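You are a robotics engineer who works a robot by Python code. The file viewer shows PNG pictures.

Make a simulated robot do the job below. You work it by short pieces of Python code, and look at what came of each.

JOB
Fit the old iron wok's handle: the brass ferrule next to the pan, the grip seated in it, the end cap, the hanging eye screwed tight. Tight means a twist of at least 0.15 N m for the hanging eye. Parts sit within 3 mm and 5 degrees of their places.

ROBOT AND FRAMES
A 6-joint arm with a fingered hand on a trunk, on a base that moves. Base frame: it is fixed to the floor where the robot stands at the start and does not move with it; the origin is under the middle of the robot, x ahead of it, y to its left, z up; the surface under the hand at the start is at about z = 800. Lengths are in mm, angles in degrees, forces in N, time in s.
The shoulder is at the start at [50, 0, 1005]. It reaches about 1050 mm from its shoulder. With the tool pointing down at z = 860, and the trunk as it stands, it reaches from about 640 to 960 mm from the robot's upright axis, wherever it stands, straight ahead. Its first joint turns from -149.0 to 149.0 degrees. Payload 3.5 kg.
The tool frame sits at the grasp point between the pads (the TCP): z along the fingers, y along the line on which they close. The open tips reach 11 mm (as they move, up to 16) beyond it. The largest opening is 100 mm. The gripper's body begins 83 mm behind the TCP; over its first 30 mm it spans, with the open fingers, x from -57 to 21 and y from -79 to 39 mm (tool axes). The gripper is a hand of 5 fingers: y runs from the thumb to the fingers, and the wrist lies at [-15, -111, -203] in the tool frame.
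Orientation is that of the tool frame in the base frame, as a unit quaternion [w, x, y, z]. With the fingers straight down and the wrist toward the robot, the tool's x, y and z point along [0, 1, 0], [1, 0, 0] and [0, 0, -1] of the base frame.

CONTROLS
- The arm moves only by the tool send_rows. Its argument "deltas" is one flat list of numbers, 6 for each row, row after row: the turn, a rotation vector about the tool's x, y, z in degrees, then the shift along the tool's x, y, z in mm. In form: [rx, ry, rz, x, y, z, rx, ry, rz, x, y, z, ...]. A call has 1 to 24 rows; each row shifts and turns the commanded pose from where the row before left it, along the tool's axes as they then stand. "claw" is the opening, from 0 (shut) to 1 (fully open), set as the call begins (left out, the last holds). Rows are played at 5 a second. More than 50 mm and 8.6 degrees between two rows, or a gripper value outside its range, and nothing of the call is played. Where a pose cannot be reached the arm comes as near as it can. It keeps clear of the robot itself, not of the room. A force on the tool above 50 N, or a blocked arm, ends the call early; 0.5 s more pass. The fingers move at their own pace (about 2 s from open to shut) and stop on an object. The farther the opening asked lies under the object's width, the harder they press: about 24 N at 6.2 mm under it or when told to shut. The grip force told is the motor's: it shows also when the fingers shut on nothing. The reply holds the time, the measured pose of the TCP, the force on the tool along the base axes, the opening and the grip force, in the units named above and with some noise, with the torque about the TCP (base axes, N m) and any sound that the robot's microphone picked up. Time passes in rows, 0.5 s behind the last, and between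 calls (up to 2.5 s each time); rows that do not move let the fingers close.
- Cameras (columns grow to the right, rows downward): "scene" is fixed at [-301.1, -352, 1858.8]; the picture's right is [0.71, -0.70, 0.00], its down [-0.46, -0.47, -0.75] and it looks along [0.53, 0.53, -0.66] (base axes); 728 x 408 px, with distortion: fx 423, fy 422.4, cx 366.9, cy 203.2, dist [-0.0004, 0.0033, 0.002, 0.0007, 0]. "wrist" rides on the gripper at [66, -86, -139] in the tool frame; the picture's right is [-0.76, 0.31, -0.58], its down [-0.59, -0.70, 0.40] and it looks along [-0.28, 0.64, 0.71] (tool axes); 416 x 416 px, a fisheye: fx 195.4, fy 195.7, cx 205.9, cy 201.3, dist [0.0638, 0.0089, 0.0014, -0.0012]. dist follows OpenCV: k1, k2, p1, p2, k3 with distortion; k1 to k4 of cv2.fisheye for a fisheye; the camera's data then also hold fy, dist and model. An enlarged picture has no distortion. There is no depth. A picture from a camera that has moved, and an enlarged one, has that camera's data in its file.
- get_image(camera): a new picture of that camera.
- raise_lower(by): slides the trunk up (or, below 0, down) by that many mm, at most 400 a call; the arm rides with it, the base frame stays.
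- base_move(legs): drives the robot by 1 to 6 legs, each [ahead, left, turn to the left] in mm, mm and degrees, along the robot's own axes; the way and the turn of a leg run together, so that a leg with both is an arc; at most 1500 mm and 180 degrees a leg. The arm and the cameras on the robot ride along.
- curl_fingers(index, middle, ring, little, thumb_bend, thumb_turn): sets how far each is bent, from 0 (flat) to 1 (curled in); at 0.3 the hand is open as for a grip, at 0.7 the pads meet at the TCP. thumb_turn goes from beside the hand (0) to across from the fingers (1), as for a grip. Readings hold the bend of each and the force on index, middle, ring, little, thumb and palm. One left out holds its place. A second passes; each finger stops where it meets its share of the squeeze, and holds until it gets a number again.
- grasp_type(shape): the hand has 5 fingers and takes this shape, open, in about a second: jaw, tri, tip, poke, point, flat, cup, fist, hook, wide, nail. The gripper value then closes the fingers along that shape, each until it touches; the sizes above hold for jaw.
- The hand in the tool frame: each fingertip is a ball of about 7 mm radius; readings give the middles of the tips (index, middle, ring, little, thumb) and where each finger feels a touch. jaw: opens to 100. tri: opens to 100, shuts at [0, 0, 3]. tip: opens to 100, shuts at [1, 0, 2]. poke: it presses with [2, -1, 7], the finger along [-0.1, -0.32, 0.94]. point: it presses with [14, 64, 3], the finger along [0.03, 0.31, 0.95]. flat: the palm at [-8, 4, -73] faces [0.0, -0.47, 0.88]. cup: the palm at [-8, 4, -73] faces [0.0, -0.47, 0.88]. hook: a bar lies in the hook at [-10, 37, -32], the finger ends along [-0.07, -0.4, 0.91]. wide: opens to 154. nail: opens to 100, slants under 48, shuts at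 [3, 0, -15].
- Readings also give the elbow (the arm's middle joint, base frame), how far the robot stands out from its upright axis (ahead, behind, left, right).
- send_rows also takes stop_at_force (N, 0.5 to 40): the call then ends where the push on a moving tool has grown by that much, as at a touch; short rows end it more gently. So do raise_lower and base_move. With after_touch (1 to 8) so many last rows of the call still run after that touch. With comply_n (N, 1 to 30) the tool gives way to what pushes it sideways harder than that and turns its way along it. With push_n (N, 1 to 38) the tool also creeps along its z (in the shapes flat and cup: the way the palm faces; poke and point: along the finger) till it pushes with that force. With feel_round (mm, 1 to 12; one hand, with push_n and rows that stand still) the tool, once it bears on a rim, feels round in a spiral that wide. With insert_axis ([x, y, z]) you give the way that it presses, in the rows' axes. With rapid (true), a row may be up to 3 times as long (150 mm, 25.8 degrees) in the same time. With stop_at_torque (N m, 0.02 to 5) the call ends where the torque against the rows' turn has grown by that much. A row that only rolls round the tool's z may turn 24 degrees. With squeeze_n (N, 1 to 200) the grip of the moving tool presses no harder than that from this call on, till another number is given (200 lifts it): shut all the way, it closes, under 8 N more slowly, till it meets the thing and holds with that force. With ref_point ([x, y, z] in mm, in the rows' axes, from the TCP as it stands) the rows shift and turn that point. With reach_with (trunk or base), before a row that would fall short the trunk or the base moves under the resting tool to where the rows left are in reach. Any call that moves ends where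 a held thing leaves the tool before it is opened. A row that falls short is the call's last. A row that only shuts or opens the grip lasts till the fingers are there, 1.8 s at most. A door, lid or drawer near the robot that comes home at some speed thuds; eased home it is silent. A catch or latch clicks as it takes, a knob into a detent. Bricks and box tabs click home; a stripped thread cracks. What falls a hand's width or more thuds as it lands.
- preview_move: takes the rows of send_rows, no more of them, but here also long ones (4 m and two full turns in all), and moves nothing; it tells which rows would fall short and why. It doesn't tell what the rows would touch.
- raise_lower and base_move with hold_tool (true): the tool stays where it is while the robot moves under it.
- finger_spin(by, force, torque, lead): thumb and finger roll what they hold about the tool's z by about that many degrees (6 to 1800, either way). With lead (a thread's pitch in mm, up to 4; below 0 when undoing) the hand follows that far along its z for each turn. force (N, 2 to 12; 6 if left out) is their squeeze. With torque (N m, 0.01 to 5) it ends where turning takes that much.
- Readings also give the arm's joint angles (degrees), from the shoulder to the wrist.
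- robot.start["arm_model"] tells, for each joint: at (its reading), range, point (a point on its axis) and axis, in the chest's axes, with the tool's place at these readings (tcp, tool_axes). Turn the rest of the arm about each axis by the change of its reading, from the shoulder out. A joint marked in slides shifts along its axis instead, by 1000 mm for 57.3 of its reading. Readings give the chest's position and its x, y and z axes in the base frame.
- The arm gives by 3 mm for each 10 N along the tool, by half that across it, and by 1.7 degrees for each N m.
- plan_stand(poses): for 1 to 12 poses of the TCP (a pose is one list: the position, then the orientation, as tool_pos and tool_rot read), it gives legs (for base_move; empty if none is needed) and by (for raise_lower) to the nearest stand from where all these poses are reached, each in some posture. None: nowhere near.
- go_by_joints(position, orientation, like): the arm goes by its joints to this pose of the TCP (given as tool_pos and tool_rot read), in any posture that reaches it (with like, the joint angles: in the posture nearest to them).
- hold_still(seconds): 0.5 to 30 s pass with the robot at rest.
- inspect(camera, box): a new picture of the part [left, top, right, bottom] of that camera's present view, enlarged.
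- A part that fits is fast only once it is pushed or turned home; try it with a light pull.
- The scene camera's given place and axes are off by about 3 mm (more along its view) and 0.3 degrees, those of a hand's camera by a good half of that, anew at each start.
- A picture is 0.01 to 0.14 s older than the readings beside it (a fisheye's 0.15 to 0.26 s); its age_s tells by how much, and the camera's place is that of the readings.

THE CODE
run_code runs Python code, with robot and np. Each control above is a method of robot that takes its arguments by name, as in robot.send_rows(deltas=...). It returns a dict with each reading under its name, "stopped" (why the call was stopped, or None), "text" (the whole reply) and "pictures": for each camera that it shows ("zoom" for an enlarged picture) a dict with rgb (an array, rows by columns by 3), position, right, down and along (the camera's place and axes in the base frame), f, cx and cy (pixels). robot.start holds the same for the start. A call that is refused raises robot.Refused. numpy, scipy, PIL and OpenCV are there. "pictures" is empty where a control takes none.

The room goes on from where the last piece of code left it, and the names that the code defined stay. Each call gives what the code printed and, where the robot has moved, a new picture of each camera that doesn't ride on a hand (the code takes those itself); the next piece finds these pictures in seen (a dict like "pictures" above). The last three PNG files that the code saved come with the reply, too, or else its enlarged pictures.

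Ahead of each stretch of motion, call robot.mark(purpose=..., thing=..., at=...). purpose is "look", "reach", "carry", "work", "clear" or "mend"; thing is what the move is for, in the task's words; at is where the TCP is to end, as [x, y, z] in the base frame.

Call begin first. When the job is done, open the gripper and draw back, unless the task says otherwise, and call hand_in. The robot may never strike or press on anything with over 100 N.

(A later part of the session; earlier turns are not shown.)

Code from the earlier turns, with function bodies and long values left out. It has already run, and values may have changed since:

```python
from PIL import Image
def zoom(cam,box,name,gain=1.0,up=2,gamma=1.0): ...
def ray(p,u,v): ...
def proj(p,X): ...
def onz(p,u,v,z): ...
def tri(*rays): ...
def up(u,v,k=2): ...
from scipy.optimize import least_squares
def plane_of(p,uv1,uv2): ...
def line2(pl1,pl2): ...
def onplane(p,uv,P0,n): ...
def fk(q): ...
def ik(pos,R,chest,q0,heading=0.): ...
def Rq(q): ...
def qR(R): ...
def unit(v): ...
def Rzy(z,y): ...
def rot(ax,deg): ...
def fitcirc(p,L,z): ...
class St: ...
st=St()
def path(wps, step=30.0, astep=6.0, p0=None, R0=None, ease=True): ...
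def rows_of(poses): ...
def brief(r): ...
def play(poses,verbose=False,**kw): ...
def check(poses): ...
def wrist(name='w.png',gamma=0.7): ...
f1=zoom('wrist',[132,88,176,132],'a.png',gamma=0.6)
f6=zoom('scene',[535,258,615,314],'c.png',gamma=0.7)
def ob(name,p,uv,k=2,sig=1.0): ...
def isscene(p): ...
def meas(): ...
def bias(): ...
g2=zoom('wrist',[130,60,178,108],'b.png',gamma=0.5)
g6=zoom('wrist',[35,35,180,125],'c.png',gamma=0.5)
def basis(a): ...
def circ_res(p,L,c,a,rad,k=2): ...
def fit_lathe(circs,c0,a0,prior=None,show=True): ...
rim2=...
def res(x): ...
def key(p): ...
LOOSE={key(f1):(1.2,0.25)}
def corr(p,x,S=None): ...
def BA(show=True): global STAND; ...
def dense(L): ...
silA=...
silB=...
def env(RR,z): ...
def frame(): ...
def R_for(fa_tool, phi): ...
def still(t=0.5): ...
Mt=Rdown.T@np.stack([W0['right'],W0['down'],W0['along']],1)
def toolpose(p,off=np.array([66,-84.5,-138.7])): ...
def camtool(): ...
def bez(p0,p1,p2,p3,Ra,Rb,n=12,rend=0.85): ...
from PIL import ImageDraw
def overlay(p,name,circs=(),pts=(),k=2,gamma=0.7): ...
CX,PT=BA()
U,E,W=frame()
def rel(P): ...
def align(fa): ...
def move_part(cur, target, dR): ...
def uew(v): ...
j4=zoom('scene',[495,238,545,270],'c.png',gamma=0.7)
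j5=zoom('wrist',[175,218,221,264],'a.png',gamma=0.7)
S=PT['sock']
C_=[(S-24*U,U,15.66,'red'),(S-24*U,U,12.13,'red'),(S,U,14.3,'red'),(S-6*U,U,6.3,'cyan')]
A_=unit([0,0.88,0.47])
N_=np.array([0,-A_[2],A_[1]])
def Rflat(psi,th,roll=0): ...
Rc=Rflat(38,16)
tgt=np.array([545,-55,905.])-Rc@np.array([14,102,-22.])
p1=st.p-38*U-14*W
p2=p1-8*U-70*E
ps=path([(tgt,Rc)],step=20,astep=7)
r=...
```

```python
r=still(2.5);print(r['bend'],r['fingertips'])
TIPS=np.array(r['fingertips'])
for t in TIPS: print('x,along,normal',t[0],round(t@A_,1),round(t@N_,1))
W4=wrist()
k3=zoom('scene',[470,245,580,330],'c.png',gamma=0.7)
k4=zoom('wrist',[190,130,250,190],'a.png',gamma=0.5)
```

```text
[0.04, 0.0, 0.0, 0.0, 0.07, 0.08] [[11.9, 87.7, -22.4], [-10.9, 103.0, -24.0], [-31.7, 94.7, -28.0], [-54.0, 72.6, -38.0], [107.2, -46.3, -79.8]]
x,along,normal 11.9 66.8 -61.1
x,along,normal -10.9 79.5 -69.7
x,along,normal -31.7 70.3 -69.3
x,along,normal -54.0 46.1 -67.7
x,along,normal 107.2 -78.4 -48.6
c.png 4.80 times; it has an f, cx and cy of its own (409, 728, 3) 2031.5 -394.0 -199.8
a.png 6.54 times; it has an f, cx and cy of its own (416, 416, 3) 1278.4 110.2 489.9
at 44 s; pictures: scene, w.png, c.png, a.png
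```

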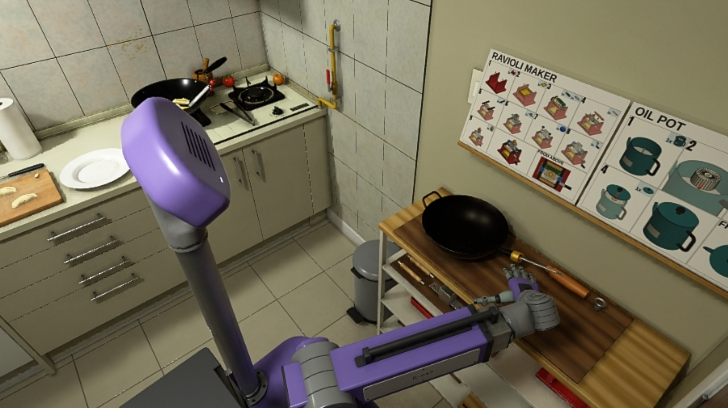

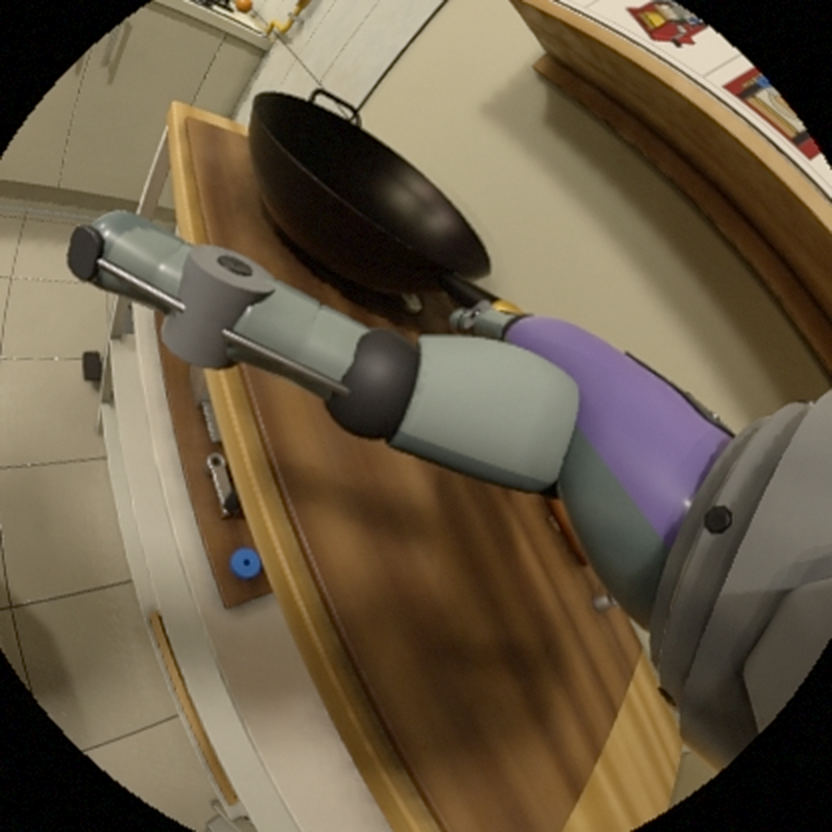

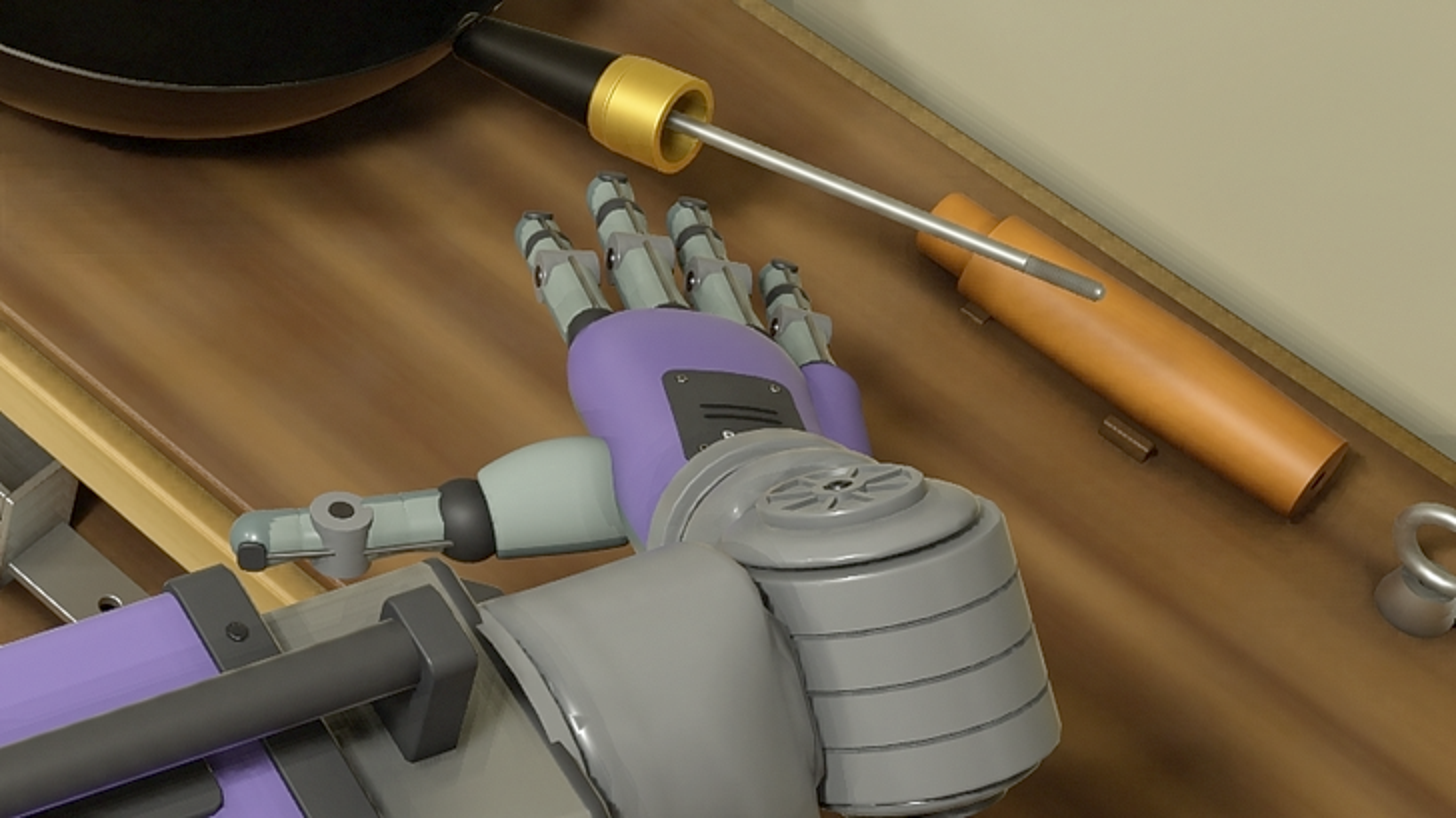

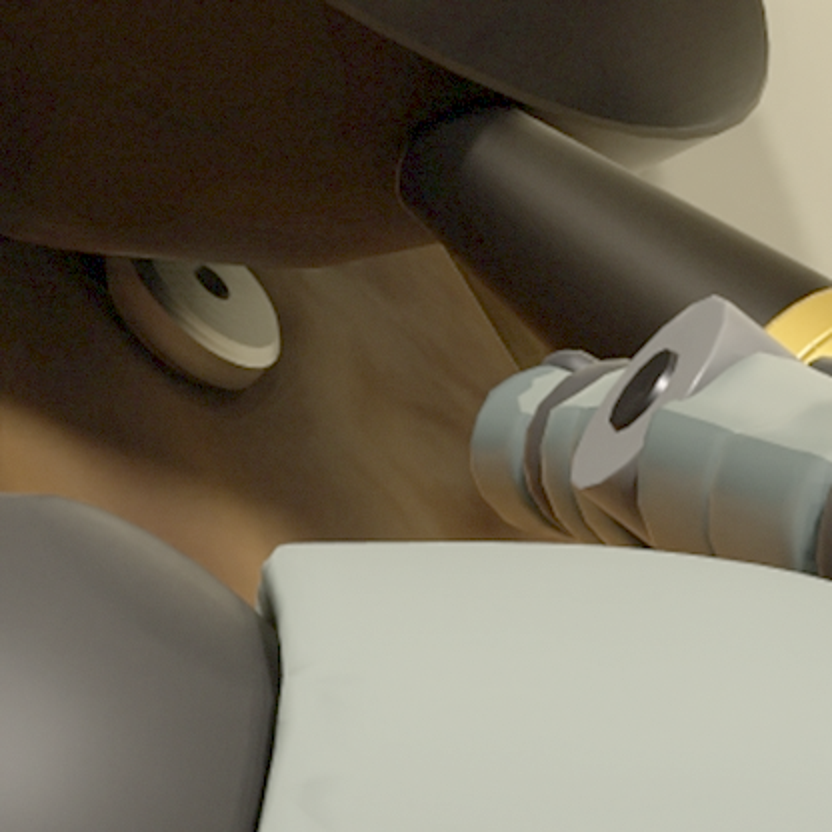

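```python
def han(x,a,n): return np.array([x,0,0.])+a*A_+n*N_
def seg(p,q,r0,r1,n=8): return [(p+(q-p)*t,r0+(r1-r0)*t) for t in np.linspace(0,1,n)]
HF={'index':seg(TIPS[0],han(10,40,-67),7,8.5)+seg(han(10,38,-68),han(7,0,-72),10.5,10),
 'others':seg(TIPS[1],han(-11,5,-72),7.5,11)+seg(TIPS[2],han(-28,0,-72),7.5,11)+seg(TIPS[3],han(-46,-10,-70),7.5,11),
 'body':sum([seg(han(x,-10,-77),han(-15+0.6*(x+15),-110,-88),15,26) for x in (3,-15,-30,-45)],[]),
 'thumb':seg(TIPS[4],han(5,-85,-65),9,18),
 'wrist':seg(np.array([-15,-75,-155.]),np.array([-15,-111,-203.]),38,52),
 'cam':[(np.array([66,-86,-139.])-10*Mt[:,2],24)]}
f=least_squares(lambda x: sum([circ_res(corr(p,CX),[uv],x[:3],np.array([0,0,1.]),x[3]) for p,uv in rim2],[]),[629,137,890,139]);WC=f.x;print('rim',WC)
RA=[ray(corr(g2,CX),*up(*uv)) for uv in silA];RB=[ray(corr(g6,CX),*up(*uv)) for uv in silB]
MAT=809.
zz=np.arange(809,882,1.);PROF=np.array([(env(RB,z),z) for z in zz]+[(WC[3],WC[2])]);print(PROF[::6].T)
PROF=dense(PROF)
def dseg(P,a,b):
    t=np.clip((P-a)@(b-a)/((b-a)@(b-a)),0,1);return np.linalg.norm(P-a-t*(b-a))
GRIP_ON=False
def clear(P):
    rr=np.linalg.norm(P[:2]-WC[:2]);d=np.min(np.hypot(PROF[:,0]-rr,PROF[:,1]-P[2]))
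    if P[2]<WC[2] and rr<np.interp(P[2],PROF[:,1],PROF[:,0]): d=-d
    S=PT['sock'];hd=min(dseg(P,S,S+50*U)-13,dseg(P,S-3*U,S-21*U)-16,dseg(P,S,PT['tip'])-3)
    if GRIP_ON: hd=min(hd,dseg(P,S-20*U,S-135*U)-18)
    return np.array([d,hd,P[2]-MAT])
def hand_clear(p,R,H): return {k:np.min([clear(p+R@c_)-r_ for c_,r_ in v],0).round(1) for k,v in H.items()}
CAP=PT['cap'].copy();rad=unit(np.r_[CAP[:2]-WC[:2],0]);print(CAP,rad,np.linalg.norm(CAP[:2]-WC[:2]))
touch=CAP+11.5*rad+[0,0,7]
for psi in (35,45,55):
  for th in (10,14,18):
    R=Rflat(psi,th);print(psi,th,hand_clear(touch-R@TIPS[0],R,HF))
```

```text
rim [628.7  140.74 889.98 139.92]
[[ 74.62  87.4   96.2  103.11 109.69 115.63 120.13 124.01 127.73 131.07 133.88 136.27 138.34]
 [809.   815.   821.   827.   833.   839.   845.   851.   857.   863.   869.   875.   881.  ]]
[665.98  46.61 817.25] [ 0.37 -0.93  0.  ] 101.24732158689646
35 10 {'index': array([-2.4, 13.1,  8.2]), 'others': array([10.7, 20.4, 14. ]), 'body': array([10.3, -0.1, 29.3]), 'thumb': array([38.8, 37.7, 19.2]), 'wrist': array([83.1, 33.4, 52.7]), 'cam': array([ 77.8, 104.5,  52.9])}
35 14 {'index': array([-3.9,  9. ,  8.2]), 'others': array([10.4, 17.6, 13. ]), 'body': array([ 6.9, -8.7, 34.3]), 'thumb': array([33.1, 30.2, 29.3]), 'wrist': array([80.1, 28.3, 66.2]), 'cam': array([ 73.5, 100.4,  67.4])}
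35 18 {'index': array([-5.3,  5.5,  8.2]), 'others': array([ 9.8, 15.2, 12. ]), 'body': array([  3.5, -18.2,  39.1]), 'thumb': array([27.4, 23.1, 39.2]), 'wrist': array([78. , 24.7, 79.2]), 'cam': array([70.5, 97.1, 81.5])}
45 10 {'index': array([ 0.7, 16.7,  8.2]), 'others': array([ 9. , 27.4, 14. ]), 'body': array([17.7, -2. , 29.3]), 'thumb': array([54.6, 27.7, 19.2]), 'wrist': array([96.1, 15.1, 52.7]), 'cam': array([94.8, 87.1, 52.9])}
45 14 {'index': array([-0.8, 13. ,  8.2]), 'others': array([ 9.5, 24.9, 13. ]), 'body': array([ 14.3, -11.5,  34.3]), 'thumb': array([49.3, 18.7, 29.3]), 'wrist': array([92.8,  7.7, 66.2]), 'cam': array([90.5, 82.4, 67.4])}
45 18 {'index': array([-2.2,  9.8,  8.2]), 'others': array([ 9.5, 22.9, 12. ]), 'body': array([ 10.7, -21. ,  39.1]), 'thumb': array([43.9, 10. , 39.2]), 'wrist': array([90.1,  3.4, 79.2]), 'cam': array([87. , 78.9, 81.5])}
55 10 {'index': array([ 1.5, 22.8,  8.2]), 'others': array([ 6.2, 35.3, 14. ]), 'body': array([24.2, -2.4, 29.3]), 'thumb': array([69.2, 22. , 19.2]), 'wrist': array([107.3, -10.8,  52.7]), 'cam': array([110.4,  70.9,  52.9])}
55 14 {'index': array([ 1.5, 19.5,  8.2]), 'others': array([ 6.7, 33.1, 13. ]), 'body': array([ 20.6, -12.5,  34.3]), 'thumb': array([64.2, 11.9, 29.3]), 'wrist': array([103.7, -19.8,  66.2]), 'cam': array([106. ,  65.8,  67.4])}
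55 18 {'index': array([ 0.5, 16.7,  8.2]), 'others': array([ 7.3, 31.3, 12. ]), 'body': array([ 17. , -22.2,  39.1]), 'thumb': array([58.9,  1.7, 39.2]), 'wrist': array([100.6, -25.9,  79.2]), 'cam': array([102.2,  61.8,  81.5])}
at 44 s; pictures: none, as the robot has not moved
```

```python
def inhand(p,uv,pose,xs,k=2):
    o,d=ray(corr(p,CX),*up(*uv,k));pp,R=pose;o=R.T@(o-pp);d=R.T@d
    return [np.array([(P@A_),(P@N_)]).round(0) for P in [o+d*(x-o[0])/d[0] for x in xs]],d
for uv in [(640,613),(720,652),(800,705),(860,760),(915,816)]: print('scene',inhand(f6,uv,toolpose(f1),(5,-10,-25)))
for uv in [(520,318),(560,320),(600,337),(630,353),(680,386),(730,432),(800,402)]: print('wrist',inhand(W4,uv,toolpose(W4),(5,-10,-25)))
pc,Rc_=toolpose(k4)
im=Image.open('c.png').convert('RGB');d=ImageDraw.Draw(im)
for k_,v in HF.items():
    for c_,r_ in v:
        P_=pc+Rc_@c_;x,y=(proj(corr(k3,CX),P_)[0]+0.5)*2;rr=r_*2*k3['f']/((P_-k3['position'])@k3['along']);d.ellipse([x-rr,y-rr,x+rr,y+rr],outline='lime')
im.save('b.png')
```

```text
scene ([array([ 13., -83.]), array([ 42., -76.]), array([ 71., -69.])], array([-0.45,  0.66,  0.6 ]))
scene ([array([-15., -93.]), array([ 13., -87.]), array([ 41., -80.])], array([-0.46,  0.66,  0.59]))
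scene ([array([ -45., -102.]), array([-17., -95.]), array([ 10., -89.])], array([-0.47,  0.66,  0.59]))
scene ([array([ -70., -107.]), array([ -43., -100.]), array([-16., -94.])], array([-0.48,  0.65,  0.59]))
scene ([array([ -92., -111.]), array([ -66., -104.]), array([-40., -98.])], array([-0.49,  0.65,  0.58]))
wrist ([array([ 29., -86.]), array([ 70., -86.]), array([111., -87.])], array([-0.34,  0.83,  0.43]))
wrist ([array([ -3., -95.]), array([ 30., -98.]), array([  63., -101.])], array([-0.41,  0.84,  0.36]))
wrist ([array([-33., -98.]), array([  -7., -102.]), array([  19., -105.])], array([-0.5 ,  0.81,  0.3 ]))
wrist ([array([-50., -99.]), array([ -28., -103.]), array([  -6., -107.])], array([-0.56,  0.79,  0.26]))
wrist ([array([ -73., -100.]), array([ -56., -104.]), array([ -40., -108.])], array([-0.67,  0.72,  0.19]))
wrist ([array([-91., -98.]), array([ -79., -102.]), array([ -67., -106.])], array([-0.77,  0.63,  0.13]))
wrist ([array([ -97., -110.]), array([ -87., -117.]), array([ -76., -123.])], array([-0.77,  0.63, -0.04]))
at 44 s; pictures: b.png
```

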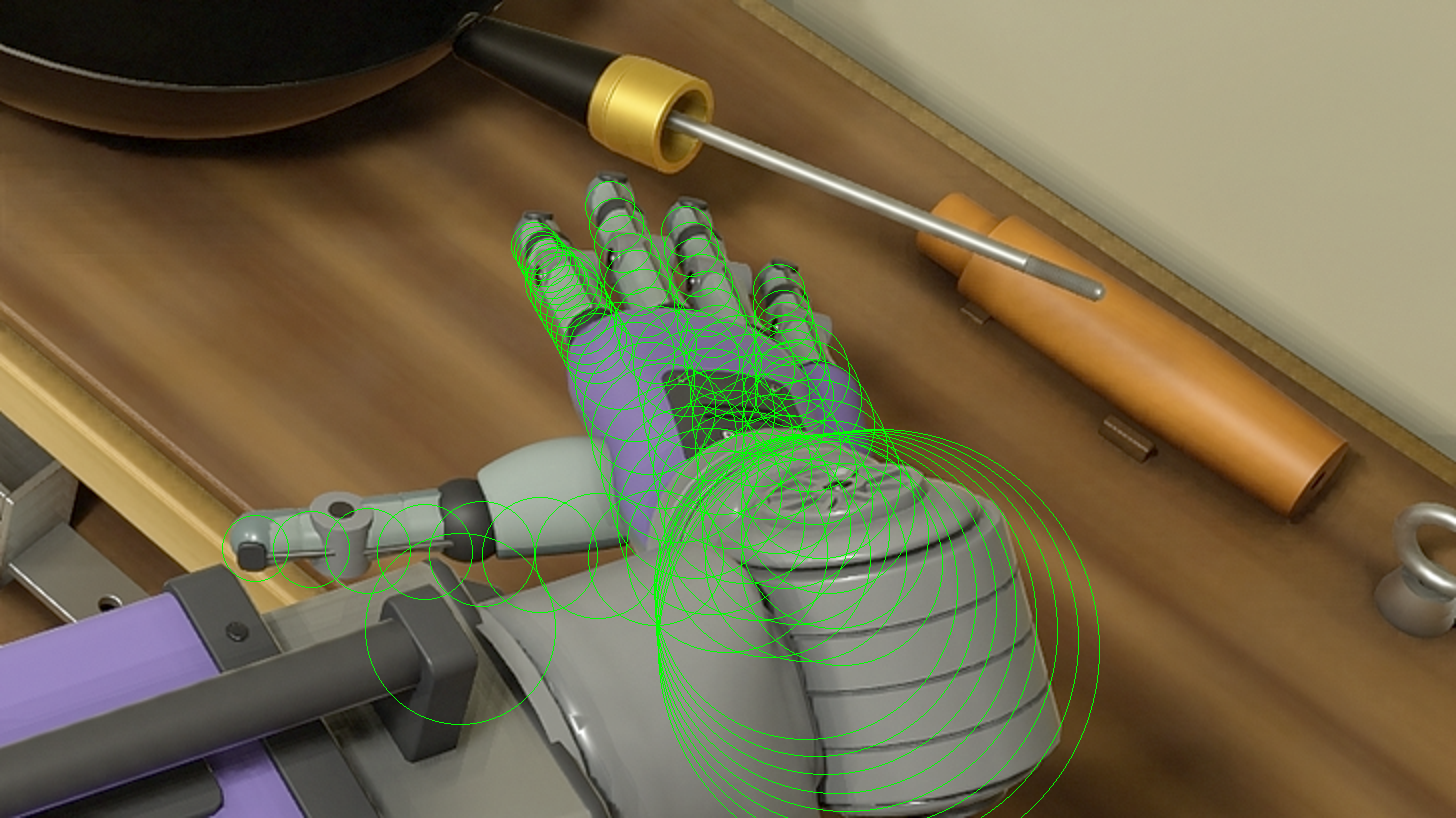

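```python
r=still(0.5);print(r['bend'],r['fingertips']);TIPS=np.array(r['fingertips'])
HF['thumb']=seg(TIPS[4],han(5,-85,-65),9,18)
for psi in (40,45,50):
  for th in (3,5,7):
   for ro in (0,5):
    R=Rflat(psi,th,ro);hc=hand_clear(touch-R@TIPS[0],R,HF);print(psi,th,ro,{k:[float(x) for x in v] for k,v in hc.items()})
R=Rflat(45,5,5);print(ik(touch-R@TIPS[0],R,np.array(r['chest position']),r['joint angles']),touch-R@TIPS[0]+R@np.array([-15,-111,-203.]))
```

```text
[0.04, 0.0, 0.0, 0.0, 0.07, 0.04] [[11.9, 87.7, -22.4], [-10.9, 103.0, -24.0], [-31.7, 94.7, -28.0], [-53.7, 73.8, -40.5], [107.8, -41.6, -85.4]]
40 3 0 {'index': [1.5, 21.9, 8.2], 'others': [9.3, 29.2, 15.5], 'body': [20.1, 12.8, 20.2], 'thumb': [51.3, 47.2, 8.4], 'wrist': [96.9, 39.3, 28.3], 'cam': [95.5, 105.7, 26.9]}
40 3 5 {'index': [1.5, 22.6, 8.2], 'others': [11.1, 31.4, 9.7], 'body': [21.4, 14.0, 15.2], 'thumb': [46.8, 47.6, 8.5], 'wrist': [99.0, 39.8, 25.8], 'cam': [94.8, 102.8, 31.7]}
40 5 0 {'index': [1.0, 19.7, 8.2], 'others': [9.6, 27.6, 15.2], 'body': [18.4, 9.4, 22.8], 'thumb': [48.7, 43.0, 13.5], 'wrist': [94.7, 35.6, 35.4], 'cam': [92.8, 102.8, 34.4]}
40 5 5 {'index': [1.5, 20.4, 8.2], 'others': [11.3, 29.7, 10.4], 'body': [19.7, 10.8, 17.8], 'thumb': [44.1, 43.4, 13.8], 'wrist': [96.8, 36.0, 32.9], 'cam': [92.1, 99.9, 39.2]}
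40 7 0 {'index': [0.3, 17.6, 8.2], 'others': [9.8, 26.0, 14.7], 'body': [16.7, 5.2, 25.4], 'thumb': [46.0, 38.7, 18.5], 'wrist': [92.6, 32.1, 42.4], 'cam': [90.2, 100.0, 41.8]}
40 7 5 {'index': [0.8, 18.3, 8.2], 'others': [11.6, 28.1, 11.1], 'body': [18.0, 7.6, 20.4], 'thumb': [41.4, 39.1, 19.0], 'wrist': [94.6, 32.3, 39.9], 'cam': [89.6, 97.2, 46.7]}
45 3 0 {'index': [1.5, 23.8, 8.2], 'others': [8.1, 32.6, 15.5], 'body': [23.7, 13.6, 20.2], 'thumb': [59.1, 43.8, 8.4], 'wrist': [103.3, 32.4, 28.3], 'cam': [103.7, 97.4, 26.9]}
45 3 5 {'index': [1.5, 24.6, 8.2], 'others': [9.9, 34.7, 9.7], 'body': [24.9, 14.5, 15.2], 'thumb': [54.8, 44.2, 8.5], 'wrist': [105.3, 32.5, 25.8], 'cam': [103.0, 94.2, 31.7]}
45 5 0 {'index': [1.5, 21.7, 8.2], 'others': [8.3, 31.0, 15.2], 'body': [22.0, 9.4, 22.8], 'thumb': [56.6, 39.2, 13.5], 'wrist': [101.1, 27.1, 35.4], 'cam': [101.1, 94.2, 34.4]}
45 5 5 {'index': [1.5, 22.5, 8.2], 'others': [10.1, 33.1, 10.4], 'body': [23.2, 10.3, 17.8], 'thumb': [52.2, 39.7, 13.8], 'wrist': [103.1, 26.9, 32.9], 'cam': [100.4, 91.1, 39.2]}
45 7 0 {'index': [1.5, 19.7, 8.2], 'others': [8.6, 29.5, 14.7], 'body': [20.3, 5.1, 25.4], 'thumb': [54.0, 34.6, 18.5], 'wrist': [99.0, 22.0, 42.4], 'cam': [98.5, 91.2, 41.8]}
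45 7 5 {'index': [1.5, 20.5, 8.2], 'others': [10.4, 31.5, 11.1], 'body': [21.5, 6.1, 20.4], 'thumb': [49.6, 35.1, 19.0], 'wrist': [100.9, 21.6, 39.9], 'cam': [97.9, 88.2, 46.7]}
50 3 0 {'index': [1.5, 26.3, 8.2], 'others': [6.8, 36.2, 15.5], 'body': [27.0, 12.8, 20.2], 'thumb': [66.5, 41.1, 8.4], 'wrist': [109.2, 22.4, 28.3], 'cam': [111.6, 89.4, 26.9]}
50 3 5 {'index': [1.5, 27.2, 8.2], 'others': [8.6, 38.2, 9.7], 'body': [28.2, 14.0, 15.2], 'thumb': [62.6, 41.6, 8.5], 'wrist': [111.1, 21.8, 25.8], 'cam': [110.9, 86.2, 31.7]}
50 5 0 {'index': [1.5, 24.3, 8.2], 'others': [7.0, 34.7, 15.2], 'body': [25.4, 8.6, 22.8], 'thumb': [64.1, 36.3, 13.5], 'wrist': [107.0, 16.5, 35.4], 'cam': [109.0, 86.0, 34.4]}
50 5 5 {'index': [1.5, 25.2, 8.2], 'others': [8.8, 36.7, 10.4], 'body': [26.6, 9.8, 17.8], 'thumb': [60.1, 36.8, 13.8], 'wrist': [108.9, 15.7, 32.9], 'cam': [108.3, 83.0, 39.2]}
50 7 0 {'index': [1.5, 22.4, 8.2], 'others': [7.2, 33.2, 14.7], 'body': [23.7, 4.3, 25.4], 'thumb': [61.6, 31.4, 18.5], 'wrist': [104.9, 10.8, 42.4], 'cam': [106.4, 82.9, 41.8]}
50 7 5 {'index': [1.5, 23.2, 8.2], 'others': [9.1, 35.2, 11.1], 'body': [24.9, 5.5, 20.4], 'thumb': [57.6, 31.9, 19.0], 'wrist': [106.7, 9.9, 39.9], 'cam': [105.8, 79.9, 46.7]}
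(array([ 15.47,  81.21,   0.  ,   8.67,  60.86, -62.19, -78.33]), np.float64(1.2384637325661652e-13)) [ 513.71 -166.59  909.8 ]
at 45 s; pictures: scene
```

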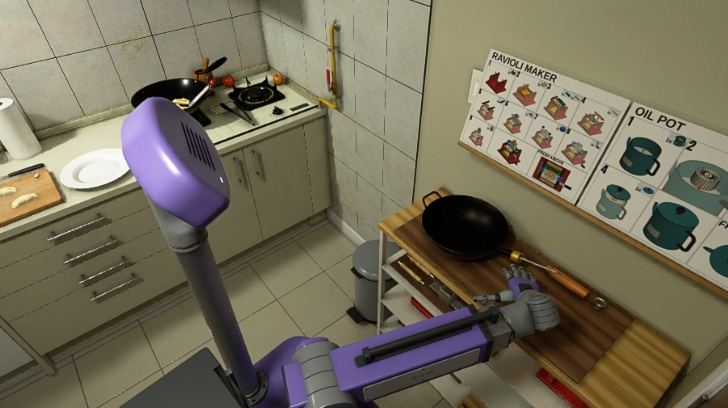

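```python
Rc=Rflat(46,5,2);dvec=np.array([np.cos(np.radians(46)),np.sin(np.radians(46)),0])
def tipat(P,R=None): R=Rc if R is None else R;return (P-R@TIPS[0]-BI,R)
BI=camtool()[0]-st.p;print('bias',BI)
near=touch+9*rad-8*dvec+[0,0,4]
robot.mark(purpose='reach',thing='end cap',at=[float(v) for v in tipat(touch)[0]])
psA=path([tipat(near-130*dvec+[0,0,14]),tipat(near-85*dvec+[0,0,2])],step=20,astep=5)
psB=path([tipat(near)],step=10,p0=psA[-1][0],R0=Rc)
check(psA+psB)
m=np.array([[hand_clear(p+BI,R,HF)[k] for k in HF] for p,R in psA+psB]);print(list(HF),'\n',m.min(0))
r=play(psA)
r=play(psB+[psB[-1]]*2,stop_at_force=3)
W5=wrist()
l1=zoom('wrist',[212,143,252,183],'a.png',gamma=0.5)
l3=zoom('scene',[470,235,560,305],'c.png',gamma=0.7)
pc,Rc_=toolpose(l1);print('tip',pc+Rc_@TIPS[0],'want',near,'reading',meas()[0]+meas()[1]@TIPS[0])
```

```text
bias [-2.84 -0.75  1.43]
20 rows; qmin [ 16.63  81.38   0.     2.09  46.69 -73.31 -86.86] qmax [ 27.94  92.54   0.     8.94  61.21 -63.02 -71.49] ok True
['index', 'others', 'body', 'thumb', 'wrist', 'cam'] 
 [[  7.4  22.7  12.2]
 [ 15.7  13.2  17.9]
 [ 34.4   9.1  24.8]
 [ 65.7  40.   18.1]
 [117.1  26.   38.4]
 [114.8  94.2  40.3]]
t 46.8 stop None pos [567.5, -95.8, 774.0] F [-0.7, 0.3, 0.3] T [0.05, -0.01, 0.03] w 159.8 ff [0.1, 0.0, 0.0, 0.0, 0.1, 0.0] q [23.8, 81.6, 0.0, 6.9, 61.0, -69.1, -85.6]
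  err [-1.34  1.3   0.58] [-0.31  0.1  -0.2 ]
t 51.0 stop None pos [626.5, -38.1, 772.8] F [0.0, 0.7, -0.3] T [-0.01, 0.0, -0.05] w 159.8 ff [0.0, 0.1, 0.1, 0.1, 0.1, 0.0] q [16.7, 81.9, 0.0, 8.8, 60.4, -63.1, -81.5]
  err [-1.38 -2.14  1.38] [-0.31  0.1  -0.2 ]
a.png 7.94 times; it has an f, cx and cy of its own (416, 416, 3) 1551.9 -7.0 520.8
c.png 5.83 times; it has an f, cx and cy of its own (409, 728, 3) 2466.8 -498.4 -184.7
tip [668.85  20.28 828.98] want [667.97  21.8  828.25] reading [669.73  20.55 827.81]
at 51 s; pictures: scene, w.png, a.png, c.png
```

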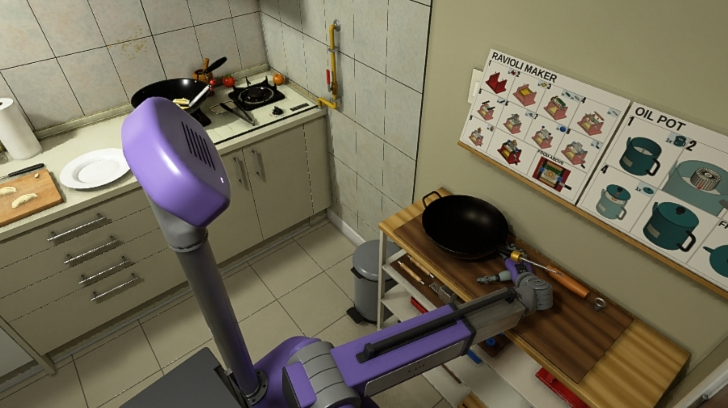

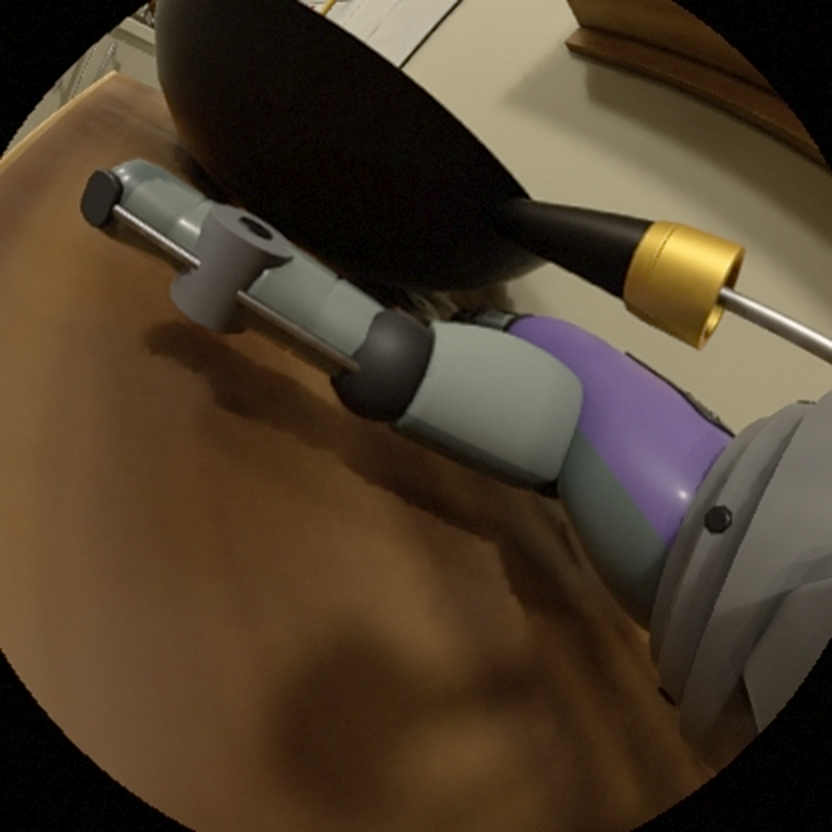

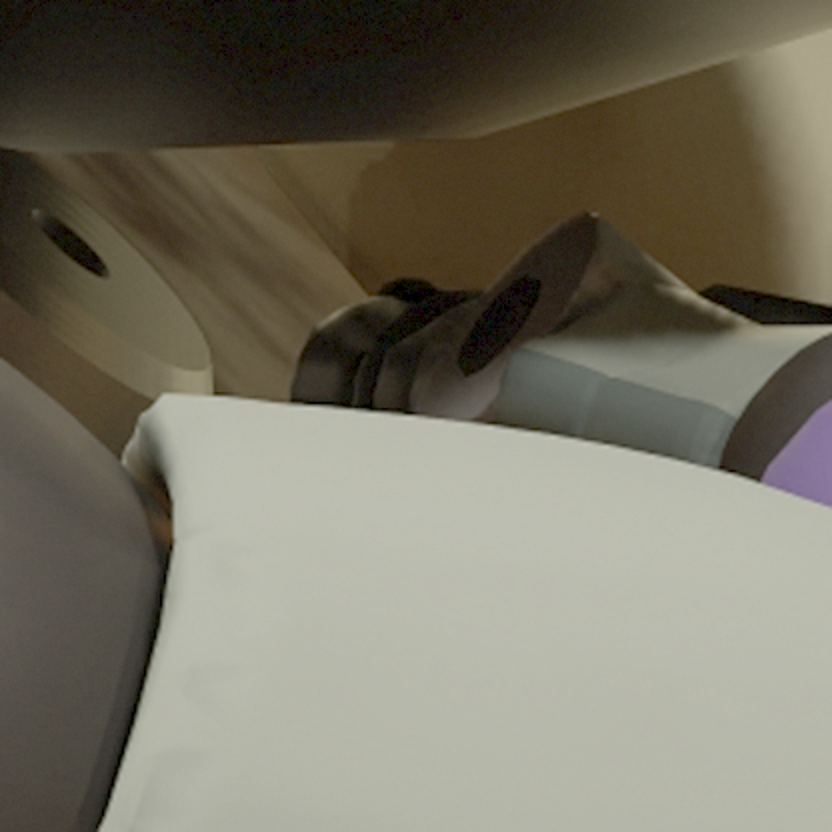

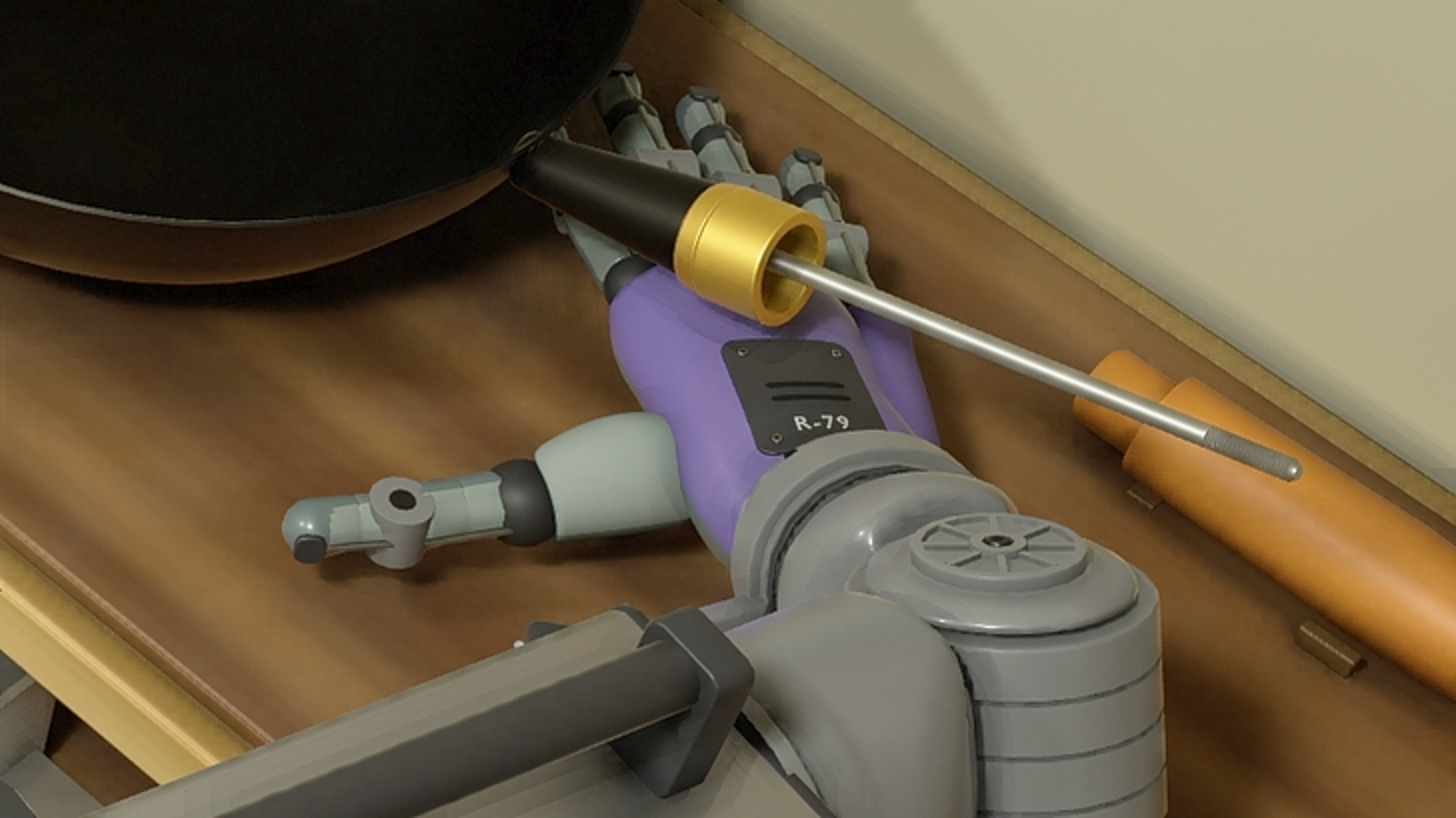

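```python
l2=zoom('wrist',[196,128,252,184],'a.png',gamma=0.5)
l4=zoom('wrist',[300,100,385,185],'b.png',gamma=0.6)
ob('cap',l1,(70,243));ob('cap',k4,(212,282));LOOSE[key(l1)]=(0.7,0.12);LOOSE[key(k4)]=(0.7,0.12)
CX,PT=BA();U,E,W=frame();CAP=PT['cap'].copy()
pc,Rc_=toolpose(l1);tp=pc+Rc_@TIPS[0];Z=np.array([0,0,1.]);vd=unit(tp-l1['position'])
overlay(l2,'a.png',[(CAP,Z,13,'red'),(CAP-2*Z,Z,15,'red'),(tp,vd,7,'cyan'),(CAP+11.5*rad+7*Z,vd,7,'yellow')],gamma=0.5)
```

```text
a.png 6.94 times; it has an f, cx and cy of its own (416, 416, 3) 1356.3 74.7 535.9
b.png 2.68 times; it has an f, cx and cy of its own (416, 416, 3) 524.6 -270.4 424.9
cam [-0.37 -0.09 -1.73  0.09 -0.09 -0.06 -1.67  1.28 -2.27  0.01 -0.15 -0.01] 
 sd [0.61 0.84 0.91 0.09 0.09 0.11 2.11 2.15 2.74 0.11 0.09 0.12] cost 16.21098407758048
[347.2, -141.8, 981.5] [ 0.18  0.39  0.11 -0.08  0.04  0.01]
[396.3, -269.0, 1033.9] [-0.29 -0.39  0.66 -0.07 -0.01 -0.02]
[398.8, -268.4, 981.2] [-0.03 -0.39 -0.1   0.08 -0.02  0.03]
[468.5, -212.0, 1202.2] [ 0.04  0.11 -0.05 -0.02 -0.   -0.02]
[488.6, -88.8, 870.4] [-0.63  1.06  0.29 -0.13 -0.07 -0.02]
[505.2, -358.6, 1040.1] [ 0.41  0.16 -0.15 -0.08  0.12 -0.1 ]
cap [663.36  46.15 818.67] [1.45 1.3  0.83] [0.04, 0.16, 0.1, 0.3, 0.1, 0.04]
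ch1 [ 688.28 -150.69  811.16] [1.37 0.9  0.99] [0.15, 0.15, 0.14, 0.23]
ch2 [ 688.16 -157.83  810.4 ] [1.37 0.89 1.  ] [0.19, 0.12, 0.13, 0.19]
eye [ 680.72 -302.28  839.66] [1.4  0.83 1.18] [0.23, 0.48, 0.15]
f2 [ 590.18 -236.24  958.02] [1.29 0.9  0.82] [0.1, 0.38]
fer [ 474.65 -235.4   833.62] [1.   0.82 1.12] [0.15, 0.15, 0.07]
gend [ 689.54 -262.94  827.54] [1.56 0.83 1.24] [0.09, 0.09, 0.04]
sock [607.17 -49.68 898.16] [1.17 0.9  0.69] [0.13, 0.03, 0.11, 0.2, 0.16]
tip [ 593.68 -201.33  947.24] [1.05 0.73 0.74] [0.08, 0.05, 0.23, 0.11]
at 51 s; pictures: b.png, a.png
```

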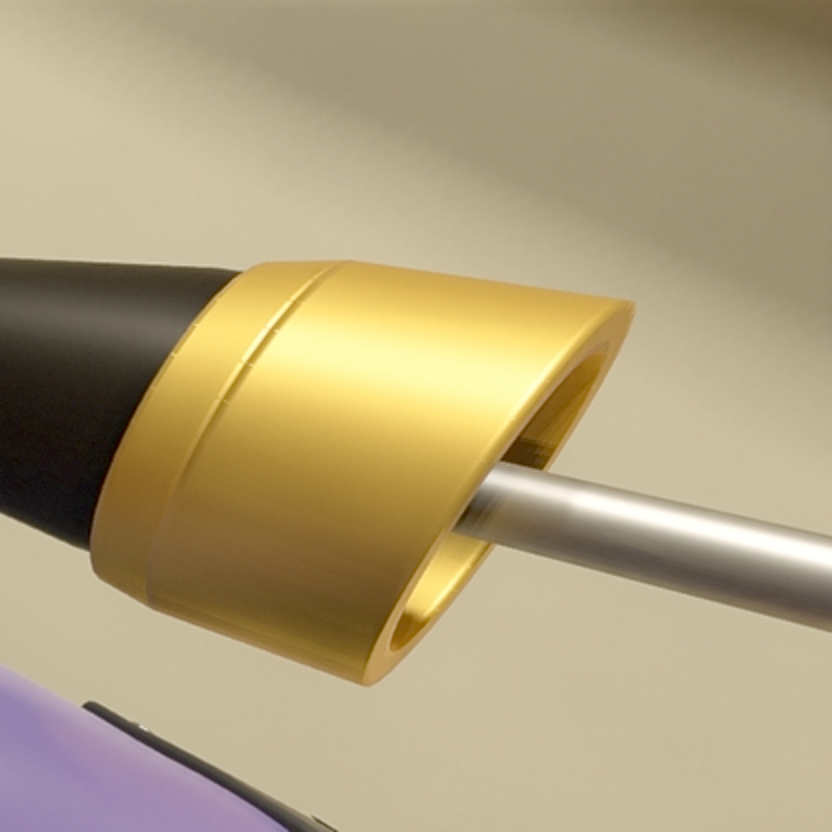

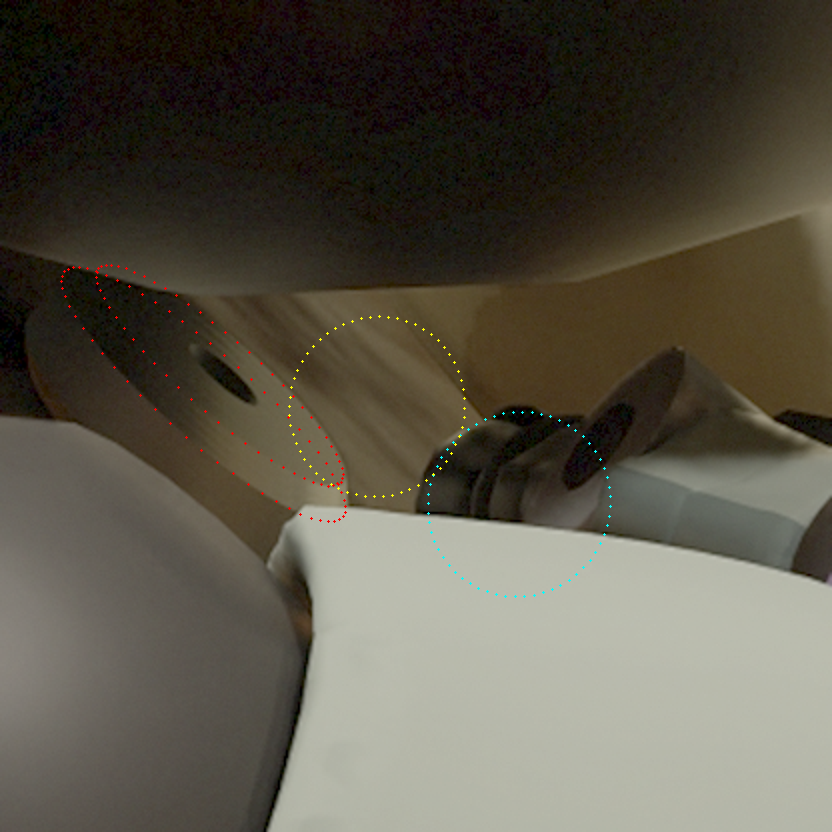

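```python
q_=corr(l1,CX);pc,Rc_=toolpose(q_,np.array([66,-84.5,-138.7])+Mt@CX[:3])
tp=toolpose(l1)[0]+toolpose(l1)[1]@TIPS[0]-0.6*rad-0.6*Z   # as seen in the picture
goal=CAP+11.3*rad+7*Z
dlt=goal-tp;print('to go',dlt)
robot.mark(purpose='work',thing='end cap',at=[float(v) for v in meas()[0]+dlt])
base_p=st.p.copy()
ps=path([(base_p+0.55*dlt*[1,1,0]+Z*(dlt[2]+1.8),st.R),(base_p+dlt+1.0*Z,st.R)],step=2.5,ease=False)
r=play(ps+[ps[-1]]*2,stop_at_force=2,verbose=True)
l5=zoom('wrist',[196,128,252,184],'a.png',gamma=0.5)
pc,Rc_=toolpose(l5);tp=pc+Rc_@TIPS[0]-0.6*rad-0.6*Z;print('tip-goal',tp-goal)
```

```text
to go [-1.11 14.8  -2.72]
time: 52.8
tool_pos: [625.6, -21.2, 771.3]
tool_rot: [0.06, 0.373, 0.906, 0.189]
wrist_force: [0.1, 0.1, -0.1]
mean force: [-0.11, -0.4, -0.33]
torque: [-0.03, 0.03, -0.01]
grip_width: 159.8
finger_force: 0.0
shape: fingers
bend: [0.04, 0.0, 0.0, 0.0, 0.06, 0.05]
finger forces: [0.0, 0.1, 0.1, 0.0, 0.0, 0.0]
fingertips: [[11.9, 87.7, -22.4], [-10.9, 103.0, -24.0], [-31.7, 94.7, -28.0], [-53.7, 73.8, -40.5], [107.7, -42.0, -87.0]]
joint angles: [15.3, 81.7, 0.0, 8.5, 60.3, -61.8, -81.0]
elbow: [413.4, -138.0, 929.2]
joints allow a turn about the tool's z of: [220.0, -110.0]
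trunk travel left (down, up): [-500.0, 210.0]
robot x, y, heading: [-143.0, 0.1, -0.0]
stands out: [852.0, 331.0, 310.0, 310.0]
chest position: [-136.8, 0.5, 1004.9]
chest axes: [[1.0, -0.0016, -0.0009], [0.0016, 1.0, -0.0003], [0.0009, 0.0003, 1.0]]
  err [-1.17 -0.04  1.6 ] [-0.31  0.1  -0.2 ]
a.png 6.94 times; it has an f, cx and cy of its own (416, 416, 3) 1356.3 74.7 535.9
tip-goal [-0.88  1.52 -0.26]
at 53 s; pictures: scene, a.png
```

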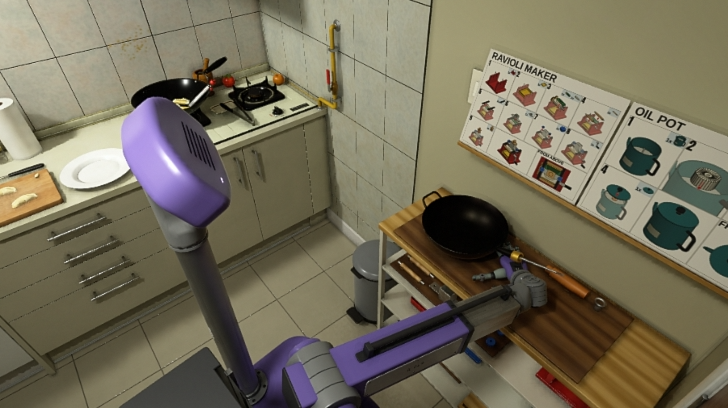

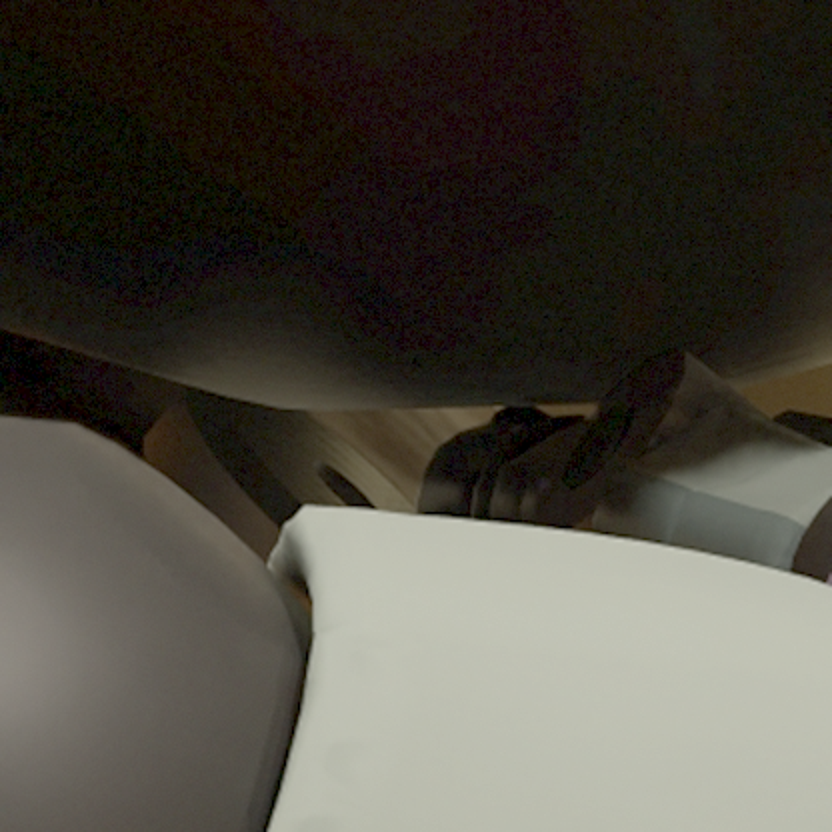

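```python
ps=path([(st.p-4.5*Z,st.R)],step=0.5,ease=False)
r=play(ps,stop_at_force=2,verbose=True)
r=still();print(r['mean force'],r['finger forces'],r.get('touch'),r['fingertips'][0],r['tool_pos'])
l5=zoom('wrist',[196,128,252,184],'a.png',gamma=0.5)
```

```text
time: 54.8
tool_pos: [624.7, -20.4, 769.7]
tool_rot: [0.063, 0.373, 0.905, 0.195]
wrist_force: [0.5, 0.0, 3.5]
torque: [0.13, -0.1, -0.01]
grip_width: 159.8
finger_force: 1.4
shape: fingers
bend: [0.04, 0.0, 0.0, 0.0, 0.06, 0.05]
finger forces: [2.9, 0.1, 0.0, 0.0, 0.0, 0.0]
fingertips: [[11.9, 87.7, -22.4], [-10.9, 103.0, -24.0], [-31.7, 94.7, -28.0], [-53.7, 73.8, -40.5], [107.7, -42.0, -87.0]]
touch: [[10.9, 85.6, -17.3], -, -, -, -]
joint angles: [15.4, 81.4, 0.0, 8.5, 61.0, -61.6, -81.5]
elbow: [415.6, -138.0, 927.4]
joints allow a turn about the tool's z of: [220.0, -110.0]
trunk travel left (down, up): [-500.0, 210.0]
robot x, y, heading: [-143.0, 0.1, -0.0]
stands out: [852.0, 331.0, 310.0, 310.0]
chest position: [-136.9, 0.5, 1004.9]
chest axes: [[1.0, -0.0015, -0.0007], [0.0015, 1.0, -0.0004], [0.0007, 0.0004, 1.0]]
stopped in row 8: the force on the tool changed by as much as was asked; the commanded pose now lies on the row's line, as far along as the tool got
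  err [-2.07  0.76  4.5 ] [ 0.21 -0.47 -0.26]
[0.12, -0.7, 1.8] [0.0, 0.0, 0.1, 0.1, 0.0, 0.1] None [11.8, 90.0, -23.8] [624.9, -21.6, 767.7]
a.png 6.94 times; it has an f, cx and cy of its own (416, 416, 3) 1356.3 74.7 535.9
at 55 s; pictures: scene, a.png
```

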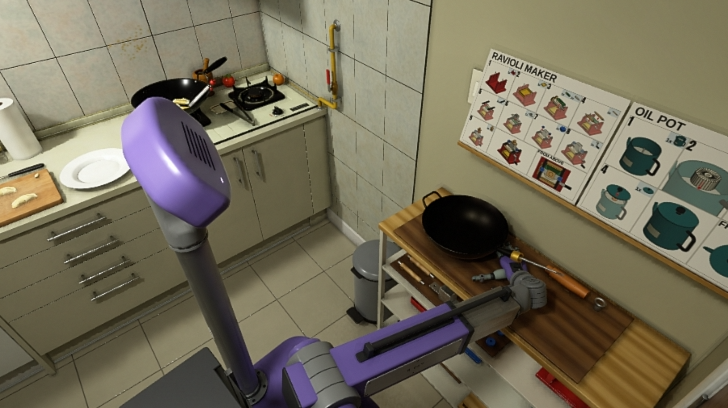

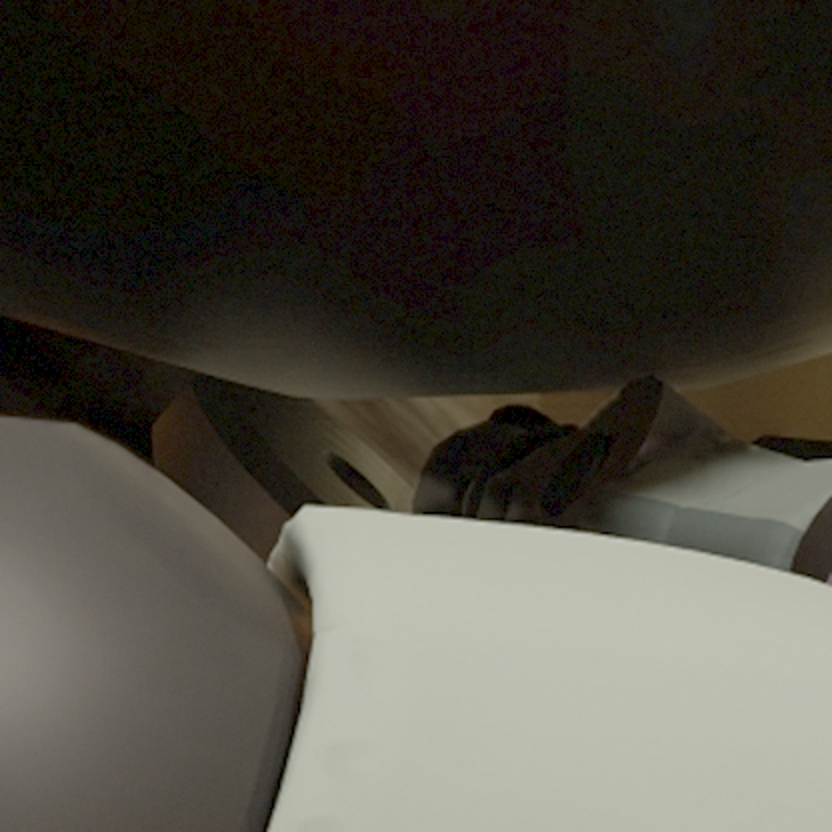

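```python
r=still(0.6);print(r['text'])
l5=zoom('wrist',[196,128,252,184],'a.png',gamma=0.45)
```

```text
time: 55.9
tool_pos: [625.1, -21.3, 767.7]
tool_rot: [0.061, 0.372, 0.906, 0.192]
wrist_force: [-0.6, -0.2, -0.7]
mean force: [0.04, 0.22, -0.08]
torque: [-0.01, 0.01, 0.02]
grip_width: 160.6
finger_force: 0.0
shape: fingers
bend: [0.01, 0.0, 0.0, 0.0, 0.06, 0.05]
finger forces: [0.1, 0.1, 0.0, 0.0, 0.0, 0.1]
fingertips: [[11.4, 90.3, -23.6], [-10.9, 103.0, -24.0], [-31.7, 94.7, -28.0], [-53.7, 73.8, -40.5], [107.7, -42.0, -87.0]]
joint angles: [15.3, 81.4, 0.0, 8.5, 60.7, -61.6, -81.4]
elbow: [418.5, -139.4, 927.5]
trunk travel left (down, up): [-500.0, 210.0]
robot x, y, heading: [-143.0, 0.1, -0.0]
stands out: [852.0, 331.0, 310.0, 310.0]
chest position: [-136.8, 0.5, 1004.9]
chest axes: [[1.0, -0.0015, -0.0009], [0.0015, 1.0, -0.0004], [0.0009, 0.0004, 1.0]]
a.png 6.94 times; it has an f, cx and cy of its own (416, 416, 3) 1356.3 74.7 535.9
at 56 s; pictures: scene, a.png
```

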